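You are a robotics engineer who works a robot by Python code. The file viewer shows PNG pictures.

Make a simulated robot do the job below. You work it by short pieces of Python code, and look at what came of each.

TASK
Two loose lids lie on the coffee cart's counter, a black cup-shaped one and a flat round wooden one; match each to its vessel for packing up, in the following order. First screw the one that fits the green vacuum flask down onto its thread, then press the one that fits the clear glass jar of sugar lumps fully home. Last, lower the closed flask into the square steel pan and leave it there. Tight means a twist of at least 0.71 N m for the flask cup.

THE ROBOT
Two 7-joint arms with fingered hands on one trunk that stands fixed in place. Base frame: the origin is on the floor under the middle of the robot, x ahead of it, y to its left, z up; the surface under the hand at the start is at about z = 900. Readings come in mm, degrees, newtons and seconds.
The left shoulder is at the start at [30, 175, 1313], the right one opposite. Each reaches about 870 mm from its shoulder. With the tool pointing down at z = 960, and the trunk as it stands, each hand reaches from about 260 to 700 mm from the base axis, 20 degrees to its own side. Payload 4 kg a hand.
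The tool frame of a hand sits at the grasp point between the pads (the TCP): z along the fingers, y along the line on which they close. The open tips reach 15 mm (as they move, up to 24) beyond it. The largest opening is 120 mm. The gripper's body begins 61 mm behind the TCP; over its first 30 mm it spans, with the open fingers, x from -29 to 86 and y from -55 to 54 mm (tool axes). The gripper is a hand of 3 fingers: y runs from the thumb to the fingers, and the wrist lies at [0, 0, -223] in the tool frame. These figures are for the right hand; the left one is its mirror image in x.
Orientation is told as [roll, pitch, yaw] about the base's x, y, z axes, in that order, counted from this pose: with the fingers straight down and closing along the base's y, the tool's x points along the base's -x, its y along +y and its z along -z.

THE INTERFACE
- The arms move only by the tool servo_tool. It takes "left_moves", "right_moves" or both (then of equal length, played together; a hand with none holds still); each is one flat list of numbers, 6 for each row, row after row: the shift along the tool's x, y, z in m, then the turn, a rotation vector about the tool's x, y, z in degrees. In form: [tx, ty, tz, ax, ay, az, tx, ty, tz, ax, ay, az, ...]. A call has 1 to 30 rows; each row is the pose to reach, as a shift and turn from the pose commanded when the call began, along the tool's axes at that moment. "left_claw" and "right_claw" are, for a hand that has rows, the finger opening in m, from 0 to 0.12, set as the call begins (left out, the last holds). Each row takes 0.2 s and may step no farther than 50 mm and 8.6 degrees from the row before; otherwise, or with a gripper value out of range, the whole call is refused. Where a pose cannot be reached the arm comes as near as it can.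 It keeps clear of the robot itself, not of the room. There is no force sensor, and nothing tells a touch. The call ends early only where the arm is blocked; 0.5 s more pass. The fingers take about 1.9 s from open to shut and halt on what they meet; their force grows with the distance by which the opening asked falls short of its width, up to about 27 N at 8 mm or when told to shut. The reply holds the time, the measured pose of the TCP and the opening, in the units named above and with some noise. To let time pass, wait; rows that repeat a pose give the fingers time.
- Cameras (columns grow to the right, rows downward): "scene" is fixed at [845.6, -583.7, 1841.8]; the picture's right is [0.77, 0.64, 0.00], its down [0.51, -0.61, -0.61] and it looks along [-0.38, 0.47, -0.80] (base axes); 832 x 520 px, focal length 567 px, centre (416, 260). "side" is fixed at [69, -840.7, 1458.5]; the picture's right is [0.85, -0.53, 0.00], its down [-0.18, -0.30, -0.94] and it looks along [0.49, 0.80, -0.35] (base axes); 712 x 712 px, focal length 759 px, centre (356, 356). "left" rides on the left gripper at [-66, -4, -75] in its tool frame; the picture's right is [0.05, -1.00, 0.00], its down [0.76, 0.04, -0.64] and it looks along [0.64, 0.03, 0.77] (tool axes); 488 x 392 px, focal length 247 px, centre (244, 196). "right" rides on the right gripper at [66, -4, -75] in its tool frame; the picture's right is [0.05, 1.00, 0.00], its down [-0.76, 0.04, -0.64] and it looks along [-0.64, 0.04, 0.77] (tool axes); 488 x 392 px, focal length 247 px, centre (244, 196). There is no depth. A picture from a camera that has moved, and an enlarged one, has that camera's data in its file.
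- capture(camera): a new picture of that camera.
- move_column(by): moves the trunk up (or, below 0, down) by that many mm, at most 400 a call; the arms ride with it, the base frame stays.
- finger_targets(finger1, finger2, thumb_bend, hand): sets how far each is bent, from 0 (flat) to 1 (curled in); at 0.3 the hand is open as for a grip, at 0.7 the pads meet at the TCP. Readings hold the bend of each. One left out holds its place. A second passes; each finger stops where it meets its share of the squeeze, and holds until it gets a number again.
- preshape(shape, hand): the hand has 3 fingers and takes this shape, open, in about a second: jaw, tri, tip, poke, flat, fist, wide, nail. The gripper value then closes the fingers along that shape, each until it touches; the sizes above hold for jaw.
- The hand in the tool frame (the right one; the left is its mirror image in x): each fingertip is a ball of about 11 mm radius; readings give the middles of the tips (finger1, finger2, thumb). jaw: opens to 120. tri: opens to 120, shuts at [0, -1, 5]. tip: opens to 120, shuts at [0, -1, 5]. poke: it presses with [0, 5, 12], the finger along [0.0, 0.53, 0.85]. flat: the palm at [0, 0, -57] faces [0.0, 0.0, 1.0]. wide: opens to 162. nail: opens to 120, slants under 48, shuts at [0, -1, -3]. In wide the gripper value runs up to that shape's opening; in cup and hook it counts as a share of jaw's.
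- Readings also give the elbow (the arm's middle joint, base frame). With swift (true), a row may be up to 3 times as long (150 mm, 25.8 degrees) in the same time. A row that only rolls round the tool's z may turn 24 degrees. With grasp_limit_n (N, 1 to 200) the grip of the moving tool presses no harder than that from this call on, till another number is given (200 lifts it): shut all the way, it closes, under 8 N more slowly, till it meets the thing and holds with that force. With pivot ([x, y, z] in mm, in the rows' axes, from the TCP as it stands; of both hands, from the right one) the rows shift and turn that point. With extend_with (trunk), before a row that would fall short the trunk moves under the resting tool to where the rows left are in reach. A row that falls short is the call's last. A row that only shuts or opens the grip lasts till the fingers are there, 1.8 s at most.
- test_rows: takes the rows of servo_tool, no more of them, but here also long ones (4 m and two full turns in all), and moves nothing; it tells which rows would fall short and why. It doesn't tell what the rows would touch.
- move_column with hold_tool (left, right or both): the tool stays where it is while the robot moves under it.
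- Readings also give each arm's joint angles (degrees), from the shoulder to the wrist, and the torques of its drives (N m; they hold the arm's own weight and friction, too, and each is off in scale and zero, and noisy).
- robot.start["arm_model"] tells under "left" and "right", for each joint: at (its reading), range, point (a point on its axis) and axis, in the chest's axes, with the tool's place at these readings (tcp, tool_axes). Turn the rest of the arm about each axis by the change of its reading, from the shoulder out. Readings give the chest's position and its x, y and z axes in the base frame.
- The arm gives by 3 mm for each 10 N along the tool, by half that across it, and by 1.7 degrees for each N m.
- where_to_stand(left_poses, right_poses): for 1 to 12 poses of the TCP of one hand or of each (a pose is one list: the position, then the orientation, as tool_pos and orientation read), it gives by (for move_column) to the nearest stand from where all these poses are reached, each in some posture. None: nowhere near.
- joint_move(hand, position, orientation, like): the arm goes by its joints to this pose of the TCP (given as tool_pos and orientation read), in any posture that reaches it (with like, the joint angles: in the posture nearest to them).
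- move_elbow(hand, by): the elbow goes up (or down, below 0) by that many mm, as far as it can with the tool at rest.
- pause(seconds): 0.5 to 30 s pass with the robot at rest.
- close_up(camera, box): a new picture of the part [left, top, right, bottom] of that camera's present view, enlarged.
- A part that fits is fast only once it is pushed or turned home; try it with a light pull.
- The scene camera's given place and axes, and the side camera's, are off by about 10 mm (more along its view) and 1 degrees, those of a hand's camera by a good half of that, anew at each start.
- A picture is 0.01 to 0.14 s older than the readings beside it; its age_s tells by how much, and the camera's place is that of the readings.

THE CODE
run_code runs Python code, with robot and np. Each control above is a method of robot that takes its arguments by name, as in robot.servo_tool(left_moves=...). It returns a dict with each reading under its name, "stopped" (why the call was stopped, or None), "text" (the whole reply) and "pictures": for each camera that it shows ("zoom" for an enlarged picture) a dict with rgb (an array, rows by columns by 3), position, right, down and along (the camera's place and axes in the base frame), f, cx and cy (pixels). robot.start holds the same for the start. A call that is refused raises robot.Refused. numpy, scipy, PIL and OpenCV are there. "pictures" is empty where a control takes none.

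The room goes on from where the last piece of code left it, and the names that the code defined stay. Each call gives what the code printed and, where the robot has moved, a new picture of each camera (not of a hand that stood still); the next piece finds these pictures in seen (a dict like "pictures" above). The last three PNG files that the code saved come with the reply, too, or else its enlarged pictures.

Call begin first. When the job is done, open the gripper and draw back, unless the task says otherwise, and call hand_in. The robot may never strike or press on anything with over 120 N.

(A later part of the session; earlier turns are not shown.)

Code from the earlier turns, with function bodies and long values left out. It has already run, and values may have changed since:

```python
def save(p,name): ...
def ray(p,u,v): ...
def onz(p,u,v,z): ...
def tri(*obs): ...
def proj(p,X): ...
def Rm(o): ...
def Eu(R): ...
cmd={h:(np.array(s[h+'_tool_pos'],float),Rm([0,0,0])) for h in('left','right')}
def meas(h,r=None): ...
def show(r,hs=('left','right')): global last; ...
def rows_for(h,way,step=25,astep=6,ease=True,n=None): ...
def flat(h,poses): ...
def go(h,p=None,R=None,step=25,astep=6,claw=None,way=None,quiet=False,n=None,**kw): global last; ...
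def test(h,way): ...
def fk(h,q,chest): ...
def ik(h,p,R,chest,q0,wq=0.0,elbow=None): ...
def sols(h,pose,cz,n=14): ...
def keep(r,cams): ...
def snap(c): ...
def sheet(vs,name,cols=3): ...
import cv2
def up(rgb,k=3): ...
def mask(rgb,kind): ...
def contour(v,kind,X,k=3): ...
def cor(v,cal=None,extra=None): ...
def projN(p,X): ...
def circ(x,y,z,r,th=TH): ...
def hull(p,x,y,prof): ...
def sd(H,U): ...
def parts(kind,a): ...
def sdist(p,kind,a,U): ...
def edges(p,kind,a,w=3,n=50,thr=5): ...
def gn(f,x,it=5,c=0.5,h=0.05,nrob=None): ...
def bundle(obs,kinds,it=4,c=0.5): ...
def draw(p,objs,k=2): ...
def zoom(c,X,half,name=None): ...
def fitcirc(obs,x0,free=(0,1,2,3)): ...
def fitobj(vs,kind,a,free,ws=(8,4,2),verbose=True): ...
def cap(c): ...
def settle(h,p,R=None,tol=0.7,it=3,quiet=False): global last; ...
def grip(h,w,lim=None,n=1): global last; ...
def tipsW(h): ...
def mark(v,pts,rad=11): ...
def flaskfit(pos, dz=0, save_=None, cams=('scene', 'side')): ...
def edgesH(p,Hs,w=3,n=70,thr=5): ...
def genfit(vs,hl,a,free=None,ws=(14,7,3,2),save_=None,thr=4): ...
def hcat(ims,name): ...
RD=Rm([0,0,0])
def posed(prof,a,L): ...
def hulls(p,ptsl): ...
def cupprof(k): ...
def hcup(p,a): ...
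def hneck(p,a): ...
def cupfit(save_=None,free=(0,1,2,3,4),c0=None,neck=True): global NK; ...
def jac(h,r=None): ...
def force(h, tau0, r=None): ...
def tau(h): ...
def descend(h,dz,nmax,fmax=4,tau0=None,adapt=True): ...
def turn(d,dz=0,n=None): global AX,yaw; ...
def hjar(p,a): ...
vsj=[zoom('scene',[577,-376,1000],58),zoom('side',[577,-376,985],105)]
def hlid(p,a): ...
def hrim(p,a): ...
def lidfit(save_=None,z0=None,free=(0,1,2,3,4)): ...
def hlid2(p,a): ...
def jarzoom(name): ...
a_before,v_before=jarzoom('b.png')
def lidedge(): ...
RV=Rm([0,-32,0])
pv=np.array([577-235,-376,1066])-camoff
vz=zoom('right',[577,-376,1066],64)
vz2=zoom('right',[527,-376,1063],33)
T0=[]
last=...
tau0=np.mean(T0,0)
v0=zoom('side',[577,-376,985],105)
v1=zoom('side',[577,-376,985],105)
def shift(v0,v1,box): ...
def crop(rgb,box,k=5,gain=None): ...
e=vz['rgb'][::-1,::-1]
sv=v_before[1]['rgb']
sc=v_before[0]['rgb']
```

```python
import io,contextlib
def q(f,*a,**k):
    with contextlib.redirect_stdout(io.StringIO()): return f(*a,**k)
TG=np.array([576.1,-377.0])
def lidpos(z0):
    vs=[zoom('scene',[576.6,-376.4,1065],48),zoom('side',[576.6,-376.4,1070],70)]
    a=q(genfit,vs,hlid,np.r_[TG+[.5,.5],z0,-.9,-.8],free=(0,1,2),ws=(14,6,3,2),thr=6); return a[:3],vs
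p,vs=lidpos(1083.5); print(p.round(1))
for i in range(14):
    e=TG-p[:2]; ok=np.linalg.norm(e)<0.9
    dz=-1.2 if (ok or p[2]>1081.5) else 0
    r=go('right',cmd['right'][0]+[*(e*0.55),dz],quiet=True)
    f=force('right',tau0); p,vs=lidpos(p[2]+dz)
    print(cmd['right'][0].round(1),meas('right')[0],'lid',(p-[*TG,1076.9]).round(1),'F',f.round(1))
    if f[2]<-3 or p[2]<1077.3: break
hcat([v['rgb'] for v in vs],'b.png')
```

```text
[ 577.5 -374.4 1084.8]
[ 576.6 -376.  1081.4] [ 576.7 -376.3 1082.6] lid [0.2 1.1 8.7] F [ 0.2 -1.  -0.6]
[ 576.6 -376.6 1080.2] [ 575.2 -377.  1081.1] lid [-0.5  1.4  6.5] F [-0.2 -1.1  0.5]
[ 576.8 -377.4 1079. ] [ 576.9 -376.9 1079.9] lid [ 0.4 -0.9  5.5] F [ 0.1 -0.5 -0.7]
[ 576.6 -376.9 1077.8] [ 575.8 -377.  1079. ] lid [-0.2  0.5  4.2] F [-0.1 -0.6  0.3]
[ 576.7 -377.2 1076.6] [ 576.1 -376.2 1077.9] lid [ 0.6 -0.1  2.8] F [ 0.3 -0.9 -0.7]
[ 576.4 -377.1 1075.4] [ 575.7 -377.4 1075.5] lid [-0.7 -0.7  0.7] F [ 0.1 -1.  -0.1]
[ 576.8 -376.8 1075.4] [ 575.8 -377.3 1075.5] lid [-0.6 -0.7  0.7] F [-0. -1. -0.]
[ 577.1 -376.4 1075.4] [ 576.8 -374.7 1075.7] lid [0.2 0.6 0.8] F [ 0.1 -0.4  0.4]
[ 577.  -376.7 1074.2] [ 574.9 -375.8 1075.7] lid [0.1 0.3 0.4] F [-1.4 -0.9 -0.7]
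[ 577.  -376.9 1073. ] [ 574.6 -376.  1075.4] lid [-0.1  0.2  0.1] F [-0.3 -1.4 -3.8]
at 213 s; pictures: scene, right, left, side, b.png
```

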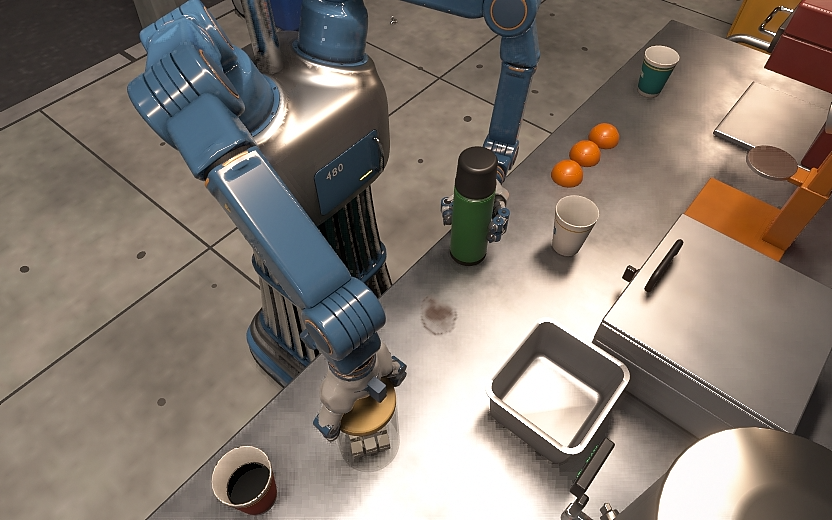

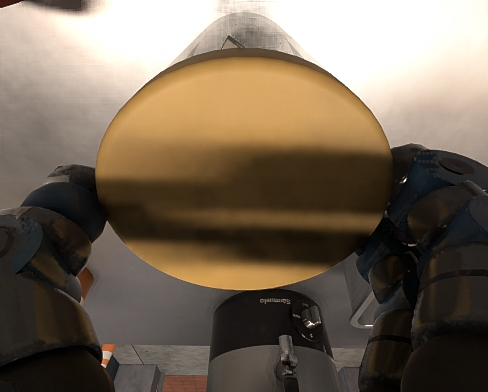

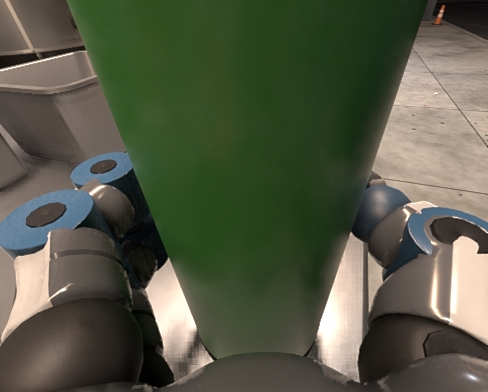

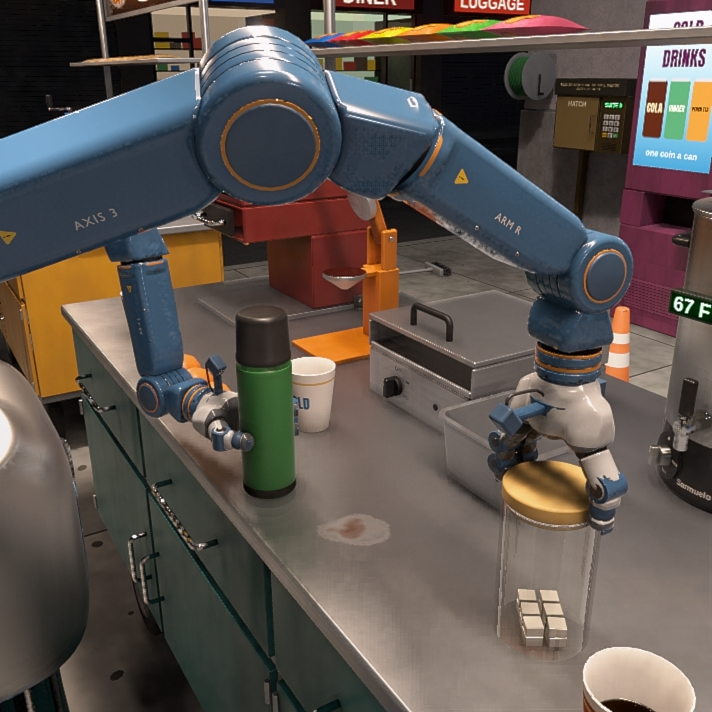

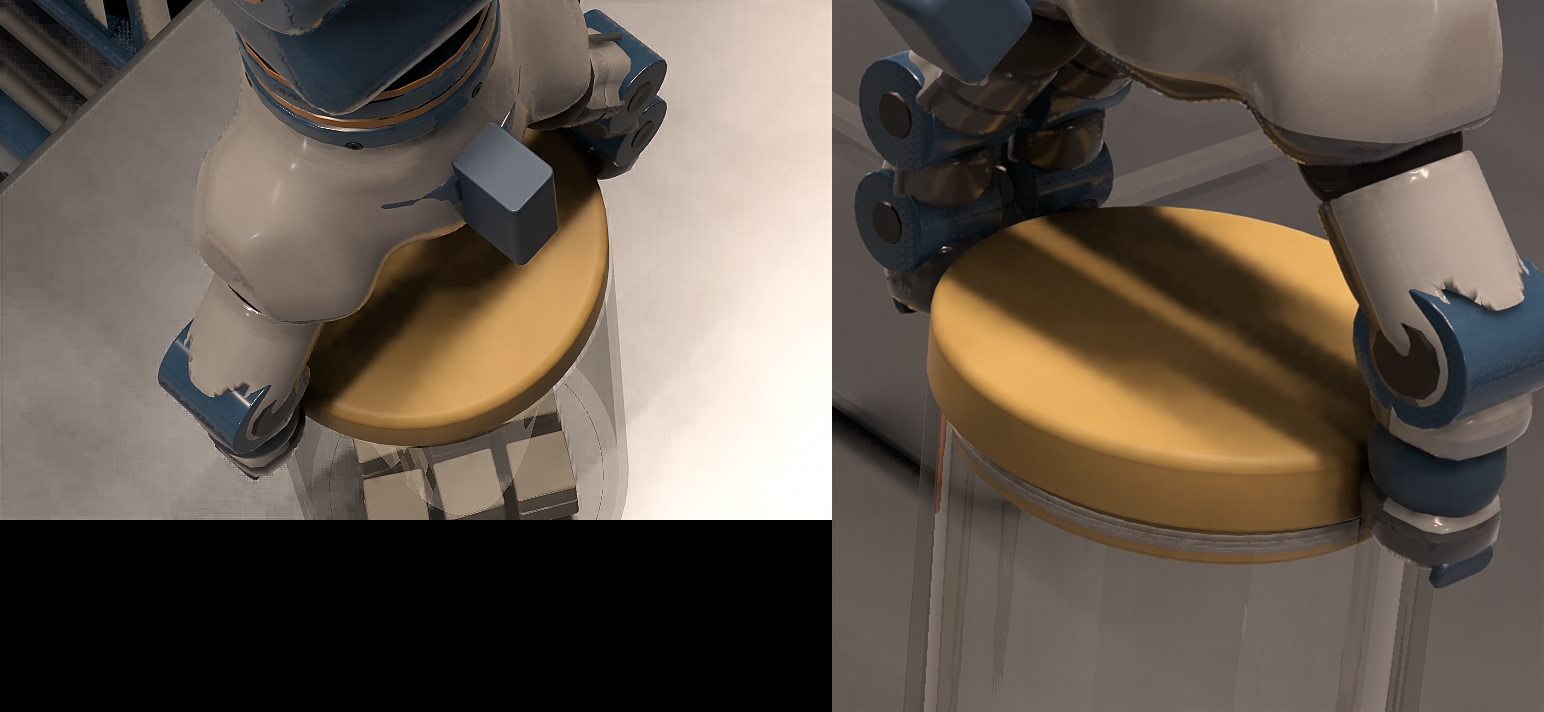

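```python
r=go('right',cmd['right'][0]+[-0.8,0.3,1.2],quiet=True)
grip('right',120); p,vs=lidpos(1077); print((p-[*TG,1076.9]).round(1))
r=go('right',[576.5,-376.8,1130],step=10)
grip('right',0,200)
a_,v_=jarzoom('x.png'); print((a_[:3]-[*TG,1076.9]).round(1))
def rimcrops(v_,name):
    sv=v_[1]['rgb']; sc=v_[0]['rgb']
    hcat([crop(sv,(35,330,135,480),4,90),crop(sv,(590,400,690,550),4,90),crop(sc,(215,250,315,400),4),crop(sc,(560,200,660,350),4)],name)
rimcrops(v_,'b.png')
```

```text
grip right w 119.5 bend [0.3, 0.3, 0.3] tips [[14.7, 70.5, 4.5], [-14.8, 70.1, 5.4], [0.4, -72.3, 2.5]] None
[-0.3  0.9 -0.4]
t 216.1 stopped None chest z 1313.2
  right [ 574.6 -378.1 1128.6] [0.1, 0.2, 0.1] w 119.5 err [-1.9 -1.3 -1.4] [0.1 0.2 0.1]
    q [20.6, 49.1, 5.0, 63.5, -25.7, 63.7, -96.8] tau [-5.75, -17.52, 1.82, -6.39, -0.13, -0.18, 0.18] elbow [289.2, -328.8, 1459.8]
grip right w 0.3 bend [0.66, 0.66, 0.7] tips [[14.6, 8.6, 7.1], [-15.2, 6.9, 7.1], [0.1, -7.0, 1.9]] None
fit [ 575.6 -376.5 1076.8   -0.7   -0.9] med 0.67 [35, 66]
[-0.5  0.5 -0.1]
at 221 s; pictures: scene, right, left, side, x.png, b.png
```

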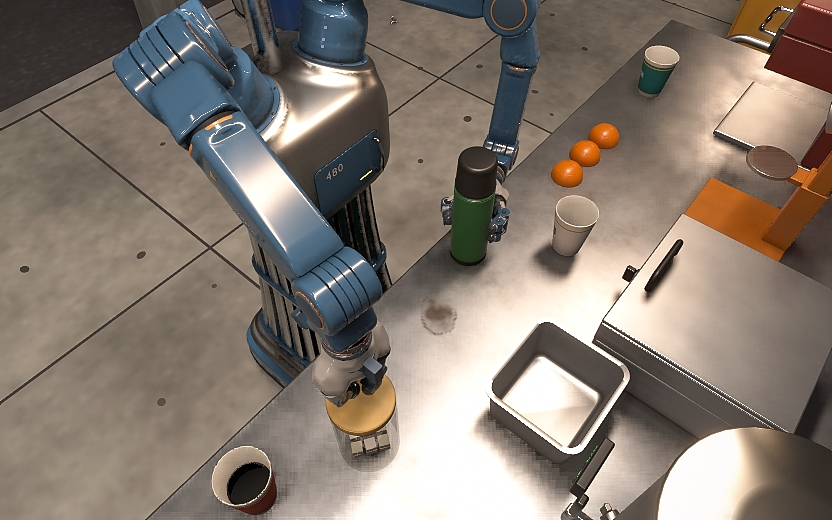

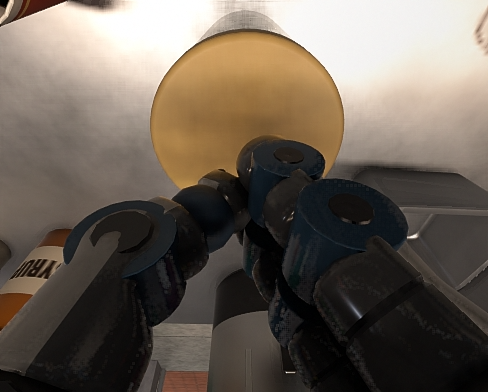

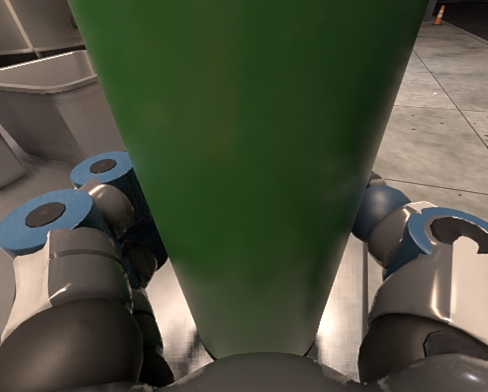

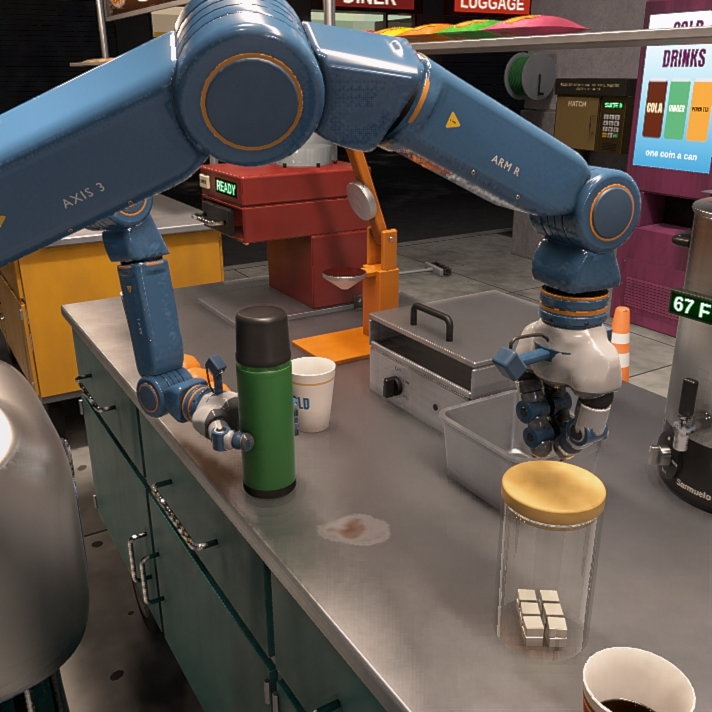

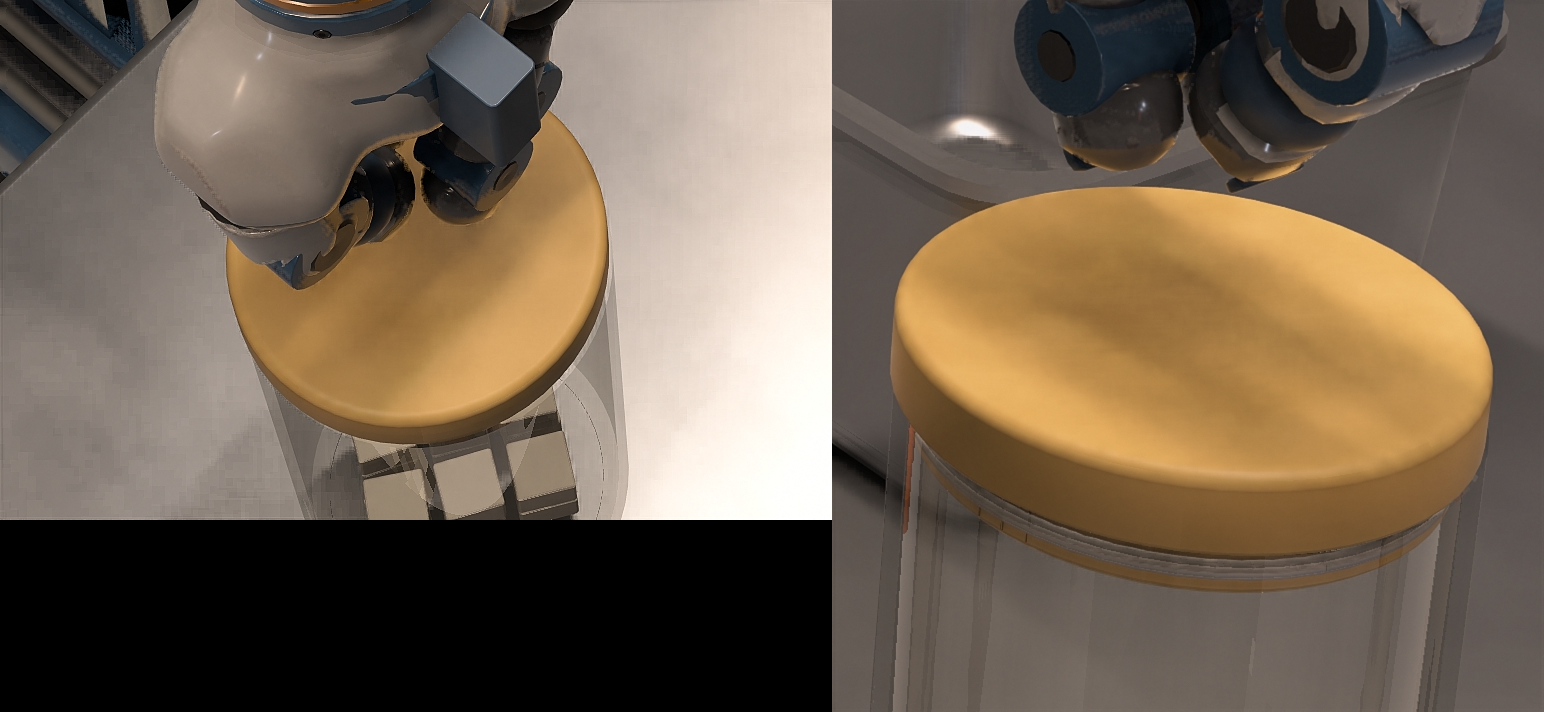

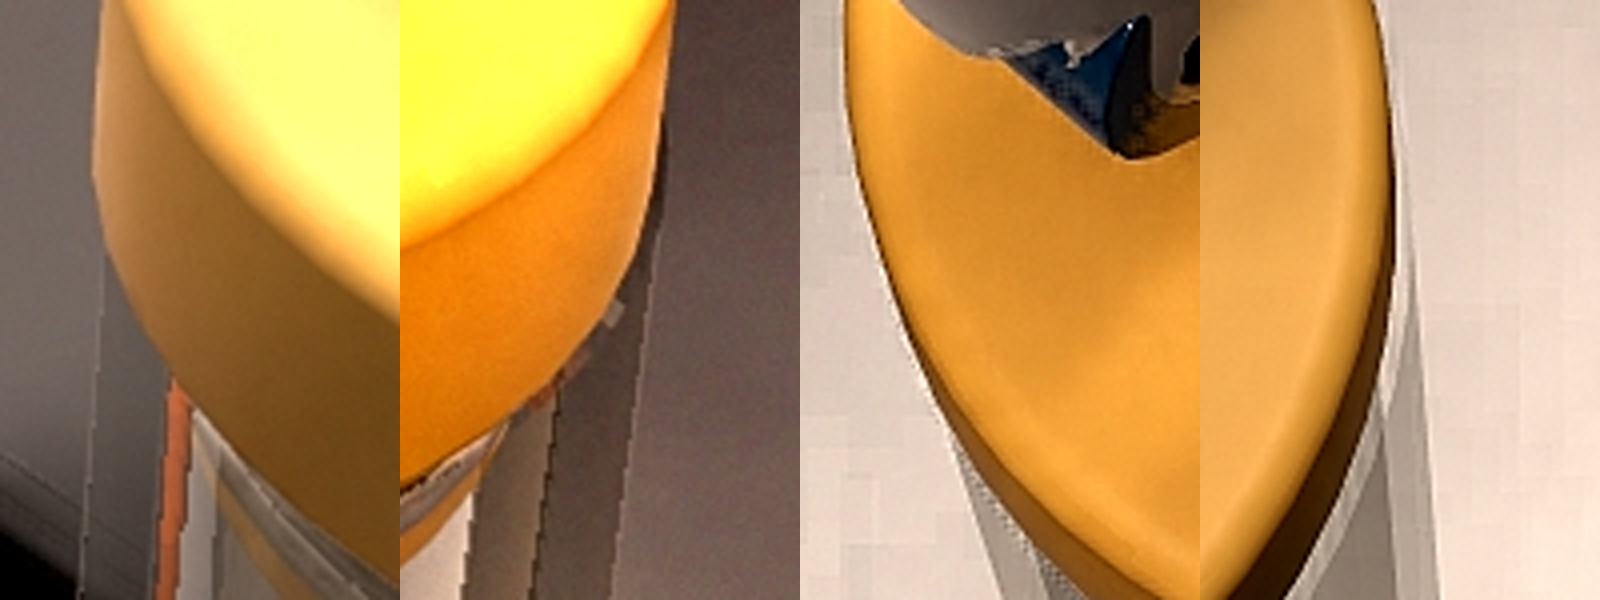

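```python
r=go('right',[576.2,-377.3,1104],step=8,quiet=True)
T0=[]
for i in range(2): last=robot.pause(seconds=0.5); T0.append(tau('right'))
tau0=np.mean(T0,0)
strip=[]
for i in range(14):
    r=go('right',cmd['right'][0]-[0,0,3],quiet=True); f=force('right',tau0); p=meas('right')[0]; lp,vs=lidpos(1076.9); strip.append(vs[1]['rgb'][470:600,340:470])
    print(round(cmd['right'][0][2],1),p,'ez',round(p[2]-cmd['right'][0][2],1),'F',f.round(1),'lid',(lp-[*TG,1076.9]).round(1),r['stopped'])
    if r['stopped'] or f[2]<-52 or p[2]-cmd['right'][0][2]>30 or lp[2]<1075.5: break
hcat(strip,'a.png'); a_,v_=jarzoom('x.png'); rimcrops(v_,'b.png')
```

```text
1101.0 [ 575.8 -377.6 1101.5] ez 0.5 F [0.2 0.4 0.5] lid [-0.4  0.6 -0. ] None
1098.0 [ 576.4 -377.5 1098.3] ez 0.3 F [-0.3  0.2  0. ] lid [-0.3  0.6 -0.1] None
1095.0 [ 575.4 -377.8 1094.4] ez -0.6 F [ 0.5  0.2 -0.9] lid [-0.5  0.5  0. ] None
1092.0 [ 575.9 -377.9 1096.6] ez 4.6 F [-0.8  1.1 -7.4] lid [-0.4  0.7 -0.1] None
1089.0 [ 576.  -377.4 1096.4] ez 7.4 F [  0.4   1.1 -11.2] lid [-0.5  0.7 -0.1] None
1086.0 [ 575.3 -378.3 1096.6] ez 10.6 F [  3.    1.  -18.4] lid [-0.2  0.7 -0.2] None
1083.0 [ 575.3 -378.2 1096.6] ez 13.6 F [  3.    1.9 -22.8] lid [-0.1  0.8 -0.2] None
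1080.0 [ 575.3 -378.  1096.5] ez 16.5 F [  3.5   2.9 -30.3] lid [-0.3  0.8 -0.1] None
1077.0 [ 575.2 -377.9 1096.5] ez 19.5 F [  3.2   3.6 -34.4] lid [-0.1  0.8 -0.2] None
1074.0 [ 575.2 -377.9 1096.4] ez 22.4 F [  2.3   3.1 -39.5] lid [-0.2  0.7 -0.2] None
1071.0 [ 575.2 -377.8 1096.4] ez 25.4 F [  3.8   4.6 -44.7] lid [-0.4  0.6 -0. ] None
1068.0 [ 575.6 -377.3 1096. ] ez 28.0 F [  4.2   4.6 -49.8] lid [-0.3  0.6 -0. ] None
1065.0 [ 575.6 -377.4 1096. ] ez 31.0 F [  4.2   4.2 -55.9] lid [-0.3  0.7 -0.1] None
fit [ 575.9 -376.2 1076.7   -1.    -1. ] med 0.77 [38, 51]
at 232 s; pictures: scene, right, left, side, a.png, x.png, b.png
```

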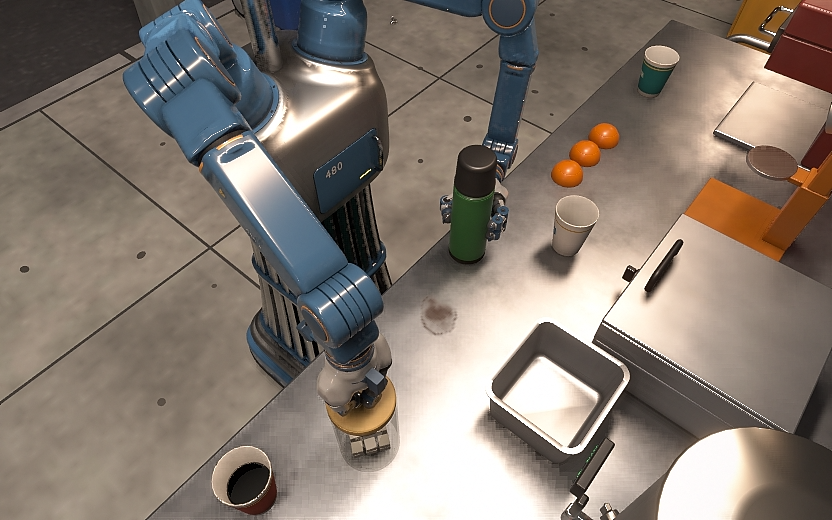

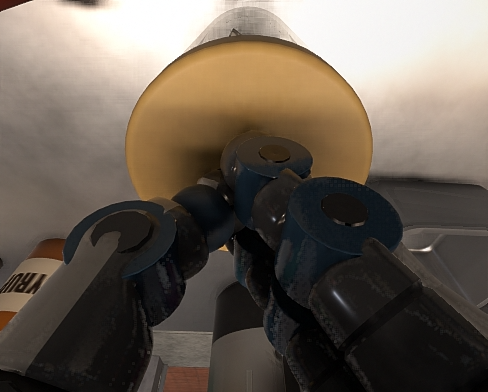

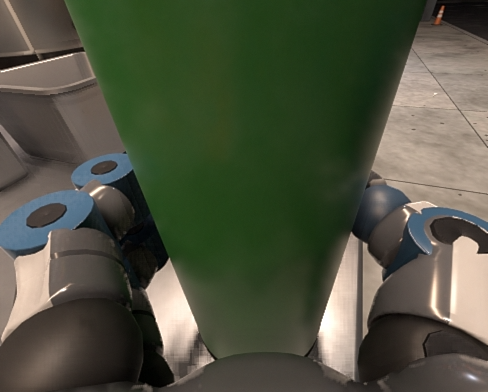

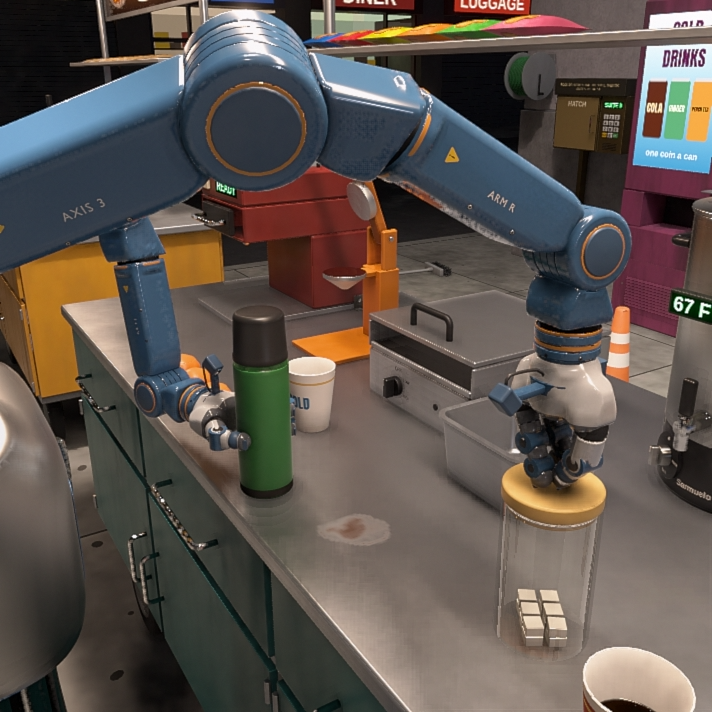

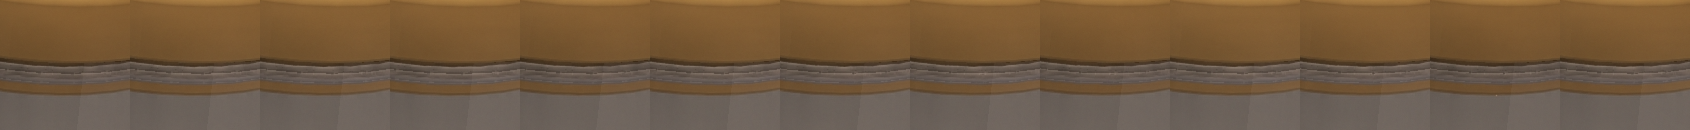

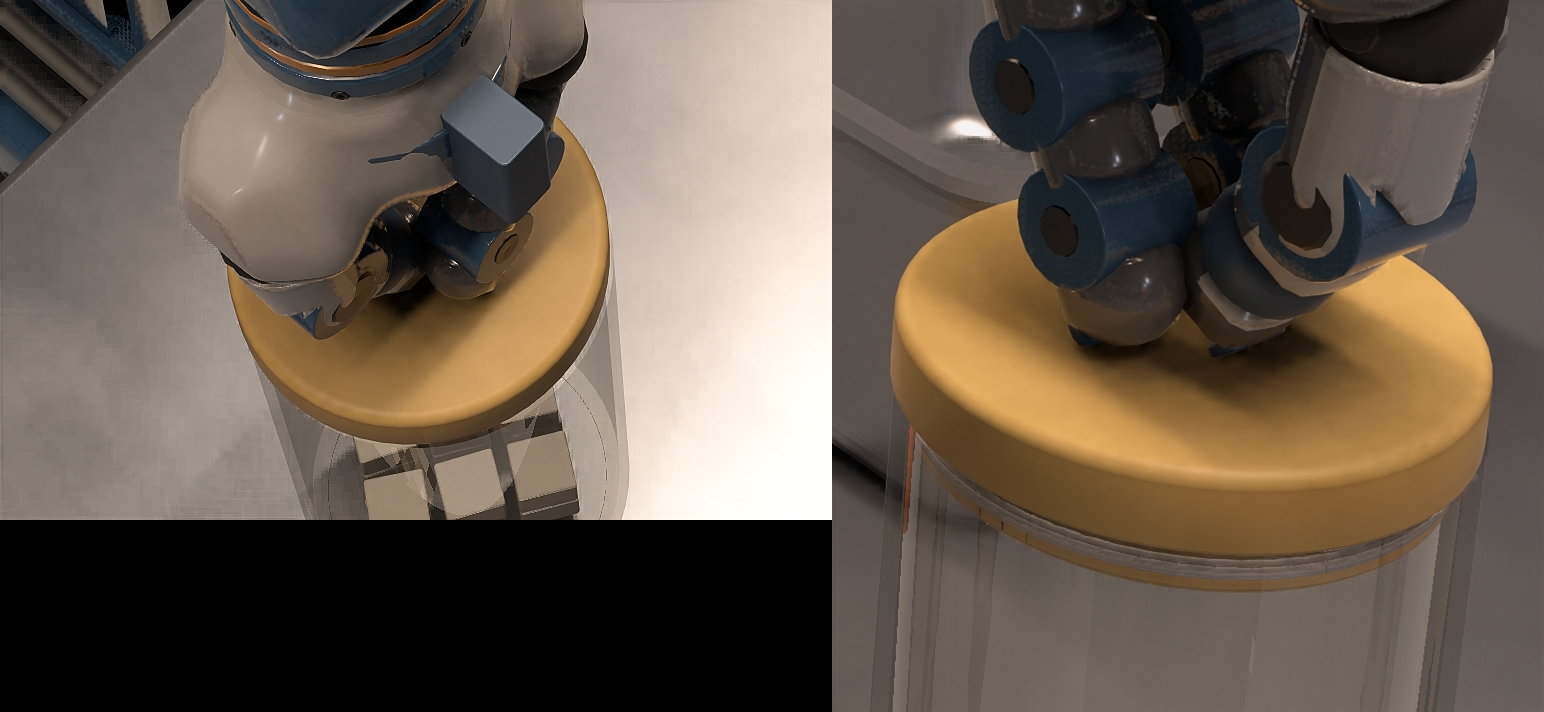

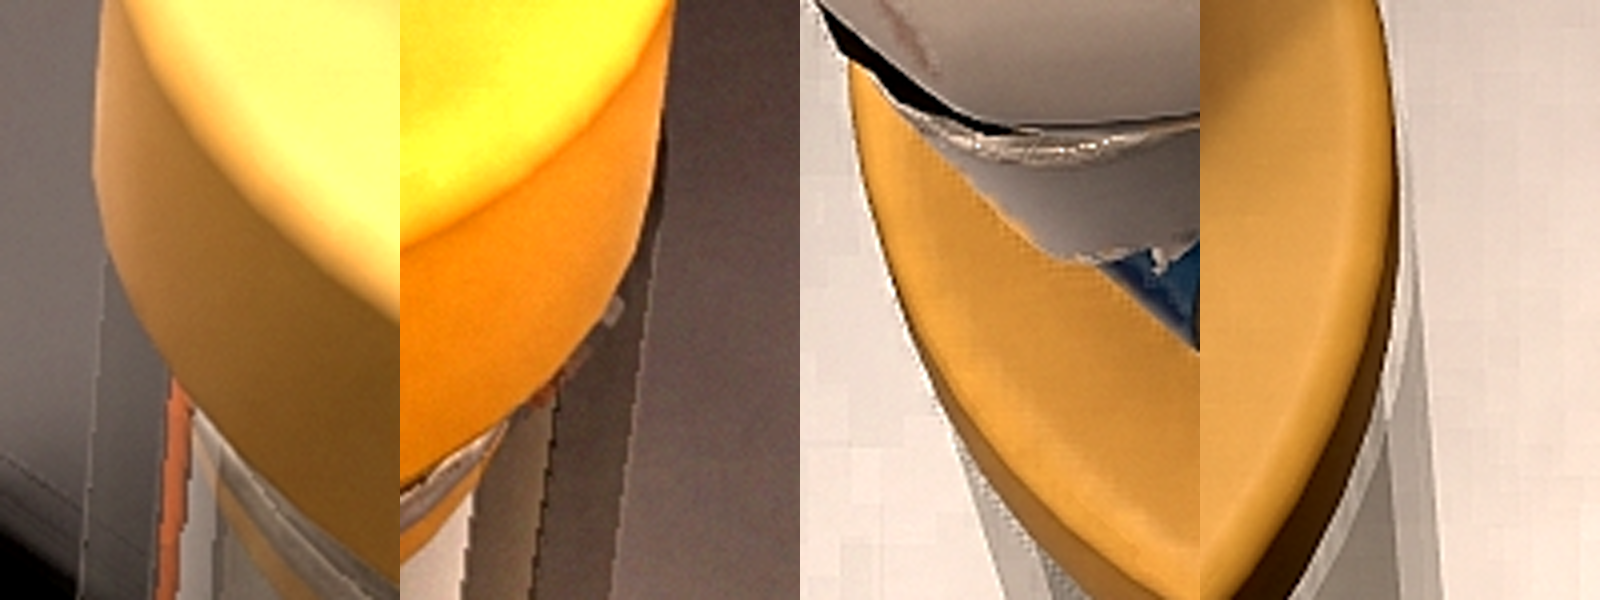

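```python
r=go('right',[576.2,-377.3,1098],step=5,quiet=True)
r=go('right',[576.2,-377.3,1135],step=15,quiet=True)
grip('right',120); last=robot.pause(seconds=0.5)
def pulltest(n=3,dz=1.5):
    global last,tau0,v0,v1
    r=go('right',[576.3,-377.6,1076.5],step=10)
    grip('right',104); grip('right',0,4); grip('right',0,14,n=2)
    T0=[]
    for i in range(2): last=robot.pause(seconds=0.5); T0.append(tau('right'))
    tau0=np.mean(T0,0); show(last,('right',))
    v0=zoom('side',[577,-376,985],105); lp,_=lidpos(1076.9); print('lid',(lp-[*TG,1076.9]).round(1))
    for i in range(n):
        r=go('right',cmd['right'][0]+[0,0,dz],quiet=True); lp,_=lidpos(lp[2]+1); v1=zoom('side',[577,-376,985],105)
        print(meas('right')[0],cmd['right'][0][2],force('right',tau0).round(1),r['right_width'],'lid',(lp-[*TG,1076.9]).round(1),'sugar',shift(v0,v1,(250,440,440,655)))
    hcat([v0['rgb'],v1['rgb']],'a.png')
pulltest(4)
```

```text
grip right w 119.0 bend [0.3, 0.3, 0.31] tips [[15.3, 66.5, 7.4], [-15.2, 66.9, 7.2], [0.1, -71.2, 2.3]] None
t 238.7 stopped None chest z 1313.6
  right [ 573.9 -376.2 1076.7] [-0.1, 0.2, 0.1] w 118.9 err [-2.4  1.4  0.2] [-0.1  0.2  0.1]
    q [21.7, 53.7, 4.2, 64.2, -26.5, 58.3, -96.2] tau [-5.24, -18.8, 1.56, -5.67, -0.06, -0.13, 0.13] elbow [300.8, -328.3, 1433.8]
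grip right w 103.8 bend [0.36, 0.36, 0.35] tips [[15.0, 61.6, 4.9], [-15.1, 61.2, 4.7], [-0.6, -62.2, 4.2]] None
grip right w 96.1 bend [0.39, 0.39, 0.38] tips [[15.1, 57.0, 5.3], [-15.2, 57.2, 5.0], [0.3, -58.9, 3.6]] None
grip right w 93.9 bend [0.39, 0.39, 0.39] tips [[15.1, 57.0, 5.3], [-15.2, 57.2, 5.0], [-0.3, -57.9, 4.8]] None
t 242.9 stopped None chest z 1313.5
  right [ 574.  -376.2 1076.7] [-0.1, 0.2, 0.1] w 93.9 err [-2.3  1.4  0.2] [-0.1  0.2  0.1]
    q [21.7, 53.7, 4.2, 64.2, -26.5, 58.3, -96.2] tau [-5.61, -18.75, 1.81, -5.95, -0.03, -0.09, 0.1] elbow [298.7, -330.7, 1433.1]
lid [-0.8  0.4 -0. ]
[ 575.8 -377.9 1079.5] 1078.0 [-0.4 -0.3  0.3] 93.9 lid [ 0.5 -0.5  1.4] sugar (2, 0, 0.99)
[ 575.  -377.1 1080.1] 1079.5 [ 0.2 -0.3 -0.1] 93.9 lid [ 0.9 -0.4  3.2] sugar (2, 0, 0.99)
[ 574.  -375.8 1082. ] 1081.0 [ 0.1 -0.6 -0.3] 93.9 lid [-0.1 -0.6  4.7] sugar (2, 0, 0.99)
[ 576.7 -375.5 1084.6] 1082.5 [ 0.5 -0.4 -0.7] 93.9 lid [0.  0.5 6.1] sugar (2, 0, 0.99)
at 246 s; pictures: scene, right, left, side, a.png
```

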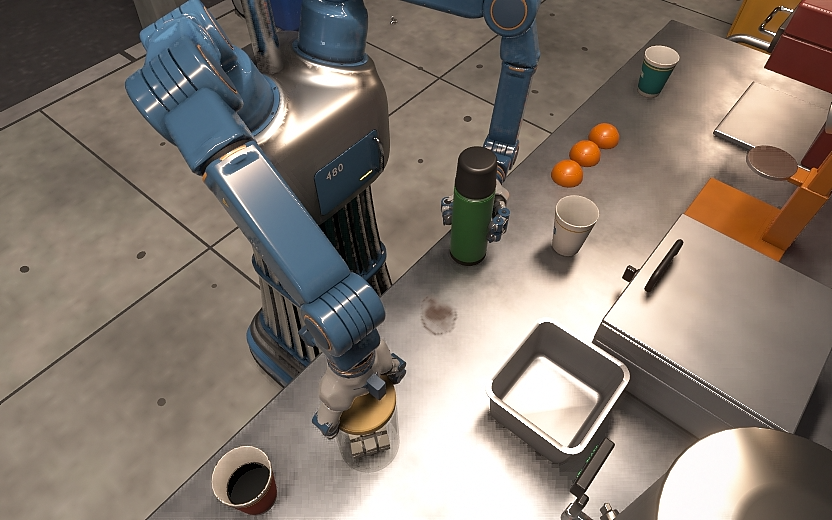

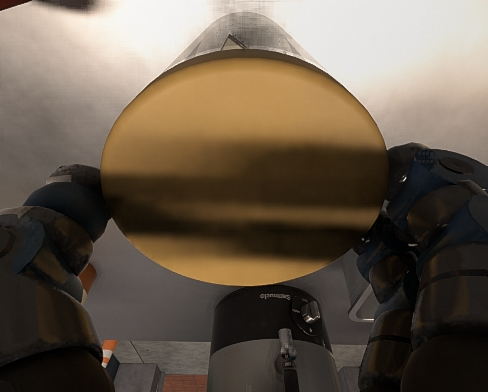

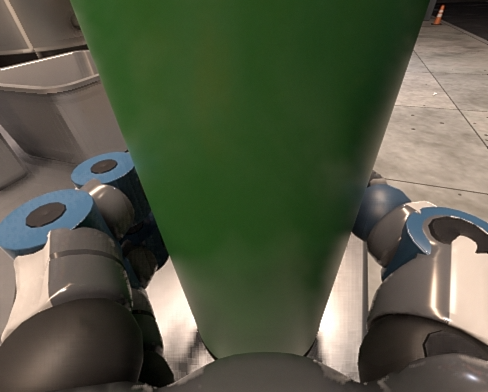

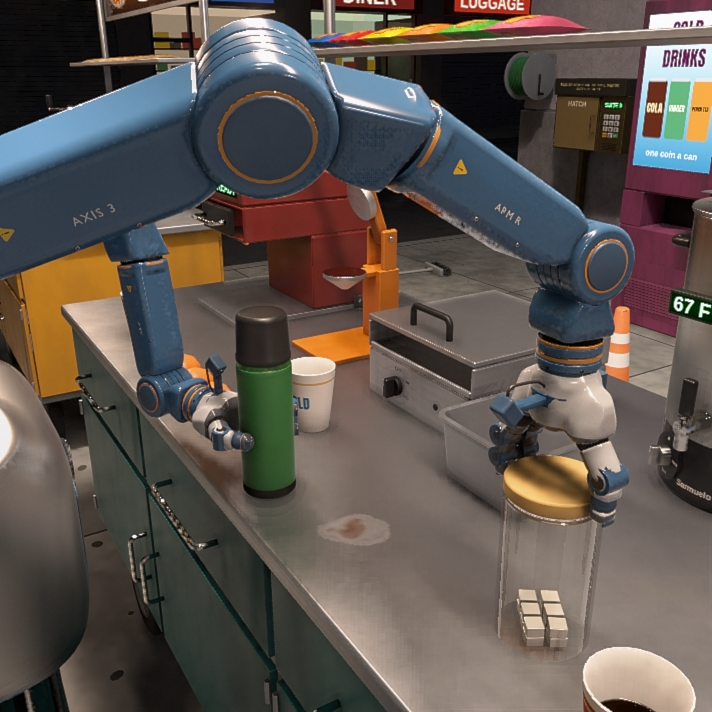

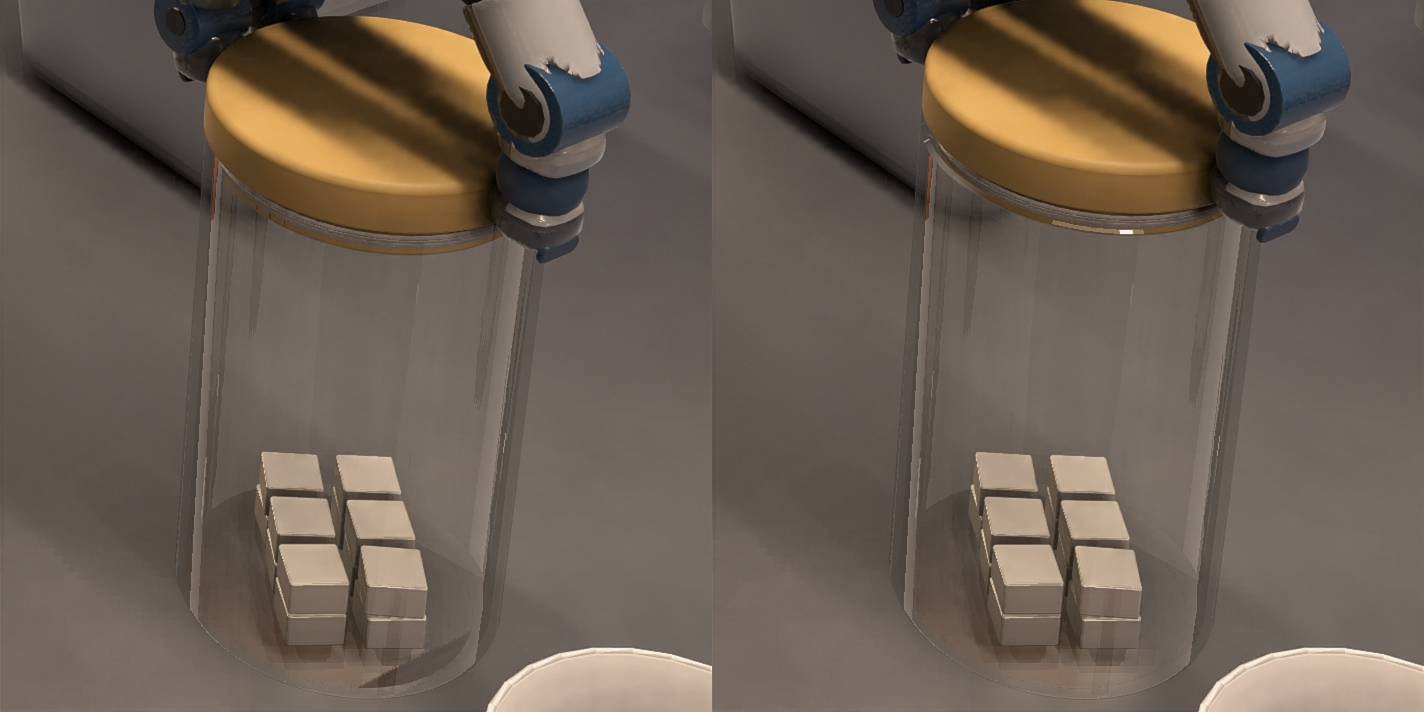

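```python
def jarviews(): return [zoom('scene',[577,-376,1000],58),zoom('side',[577,-376,985],105)]
def align(g0,g1,box,mode=cv2.MOTION_TRANSLATION):
    l,t,r_,b=box
    f=lambda v:cv2.GaussianBlur(cv2.cvtColor(v['rgb'],cv2.COLOR_RGB2GRAY).astype(np.float32),(0,0),1.2)
    A,B=f(g0),f(g1); M=np.array([[1,0,l],[0,1,t]],np.float32)
    cc,M=cv2.findTransformECC(A[t:b,l:r_],B,M,mode,(3,200,1e-6),None,5)
    c=np.array([(r_-l)/2,(b-t)/2,1]); return M@c-(c[:2]+[l,t]),np.degrees(np.arctan2(M[1,0],M[0,0])),cc
def jarshift(ref=None,now=None):
    ref=ref or vsj; now=now or jarviews(); X=np.array([577,-376,925.]); A=[];b=[]; ang=None
    for i,box in enumerate([(355,365,540,445),(250,440,440,655)]):
        d,an,cc=align(ref[i],now[i],box,cv2.MOTION_EUCLIDEAN if i==0 else cv2.MOTION_TRANSLATION)
        if i==0: ang=an
        p=cor(now[i]); A.append(np.stack([proj(p,X+e)-proj(p,X) for e in np.eye(3)],1)); b.append(d)
    A=np.vstack(A);b=np.concatenate(b); x=np.linalg.lstsq(A,b,rcond=None)[0]
    return x.round(2),round(float(ang),1),now
x,an,now=jarshift(); print(x,an)
hcat([vsj[0]['rgb'],now[0]['rgb']],'a.png')
```

```text
[ 0.48 -0.47 -0.12] 0.2
at 246 s; pictures: a.png
```

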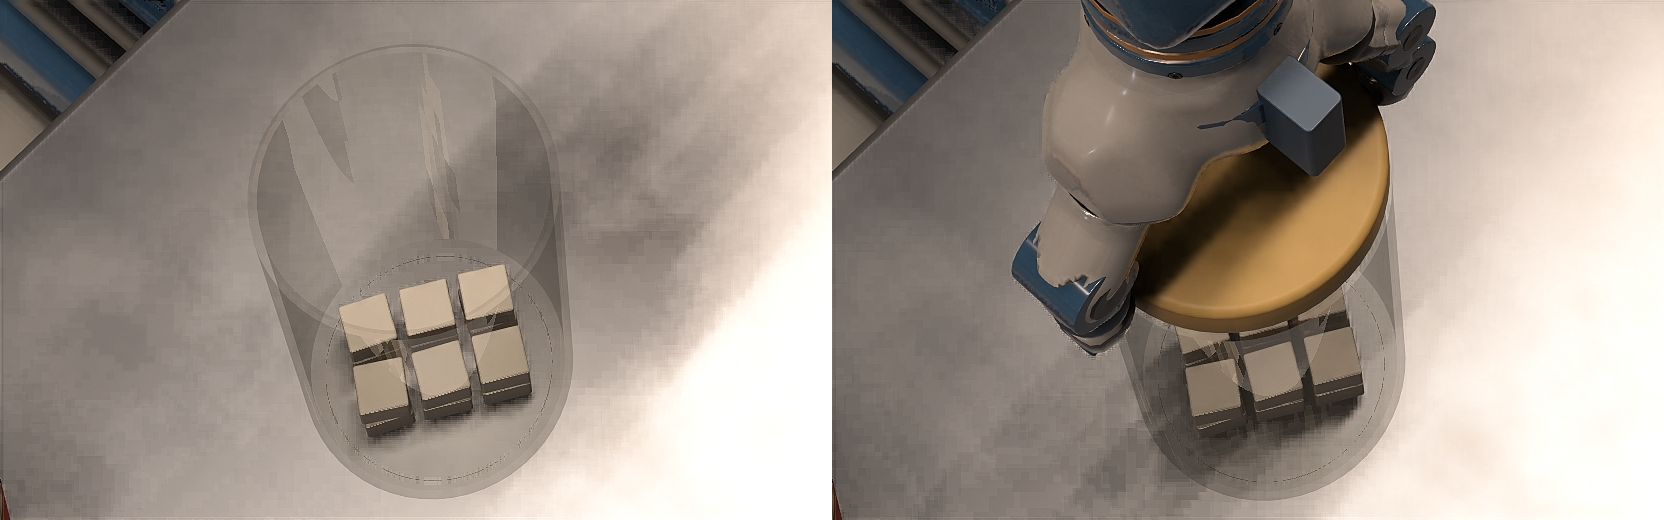

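```python
TG=np.array([576.85,-377.0])
def seat(z0):
    p,vs=lidpos(z0); print(p.round(1))
    for i in range(20):
        e=TG-p[:2]; ok=np.linalg.norm(e)<0.7
        dz=-1.1 if (ok or p[2]>1079.5) else 0
        r=go('right',cmd['right'][0]+[*(e*0.5),dz],quiet=True)
        f=force('right',tau0); p,vs=lidpos(max(1076.9,p[2]+dz))
        print(cmd['right'][0].round(1),meas('right')[0],'lid',(p-[*TG,1076.9]).round(1),'F',f.round(1))
        if f[2]<-3 or p[2]<1077.2: break
    return p,vs
p,vs=seat(1083)
def twist(d):
    x0,a0,_=jarshift()
    r=go('right',R=Rm([0,0,d]),astep=2,quiet=True); x1,a1,_=jarshift(); lp,_=lidpos(1076.9)
    print('twist to',d,'jar',x0,a0,'->',x1,a1,'F',force('right',tau0).round(1),'t7',tau('right')[6],'lid',(lp-[*TG,1076.9]).round(1))
twist(6); twist(0)
```

```text
[ 576.6 -377.4 1083.2]
[ 576.4 -377.4 1081.4] [ 575.4 -377.7 1083.9] lid [-0.5 -1.1  5.6] F [ 0.4  0.1 -1. ]
[ 576.7 -376.8 1080.3] [ 575.6 -376.5 1080.9] lid [-0.5  0.   4.6] F [ 0.8 -0.7 -0.1]
[ 576.9 -376.9 1079.2] [ 576.5 -376.3 1080.1] lid [-0.4  1.3  2.1] F [-0.  -0.4 -0.7]
[ 577.2 -377.5 1079.2] [ 576.8 -378.2 1080. ] lid [-0.2 -0.3  2.7] F [ 0.1 -0.2 -0.4]
[ 577.2 -377.3 1078.1] [ 576.9 -378.8 1078.8] lid [ 0.5 -1.4  1.4] F [ 0.   0.1 -0.3]
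[ 577.  -376.6 1078.1] [ 575.3 -376.7 1077.9] lid [0.3 0.6 0.6] F [ 0.1 -0.3  0. ]
[ 576.9 -377.  1078.1] [ 575.3 -376.7 1077.9] lid [0.2 0.9 0.2] F [-0.  -0.3 -0.2]
twist to 6 jar [ 0.5  -0.46 -0.15] 0.0 -> [ 0.48 -0.5  -0.11] 0.1 F [-0.4 -0.5  0.8] t7 0.12 lid [-0.2  1.2  1.2]
twist to 0 jar [ 0.48 -0.51 -0.11] 0.1 -> [ 0.49 -0.45 -0.14] 0.1 F [ 0.2 -0.4  0.1] t7 -0.01 lid [0.4 0.8 1.4]
at 252 s; pictures: scene, right, side, 531_zoom.png, 532_zoom.png, 533_zoom.png
```

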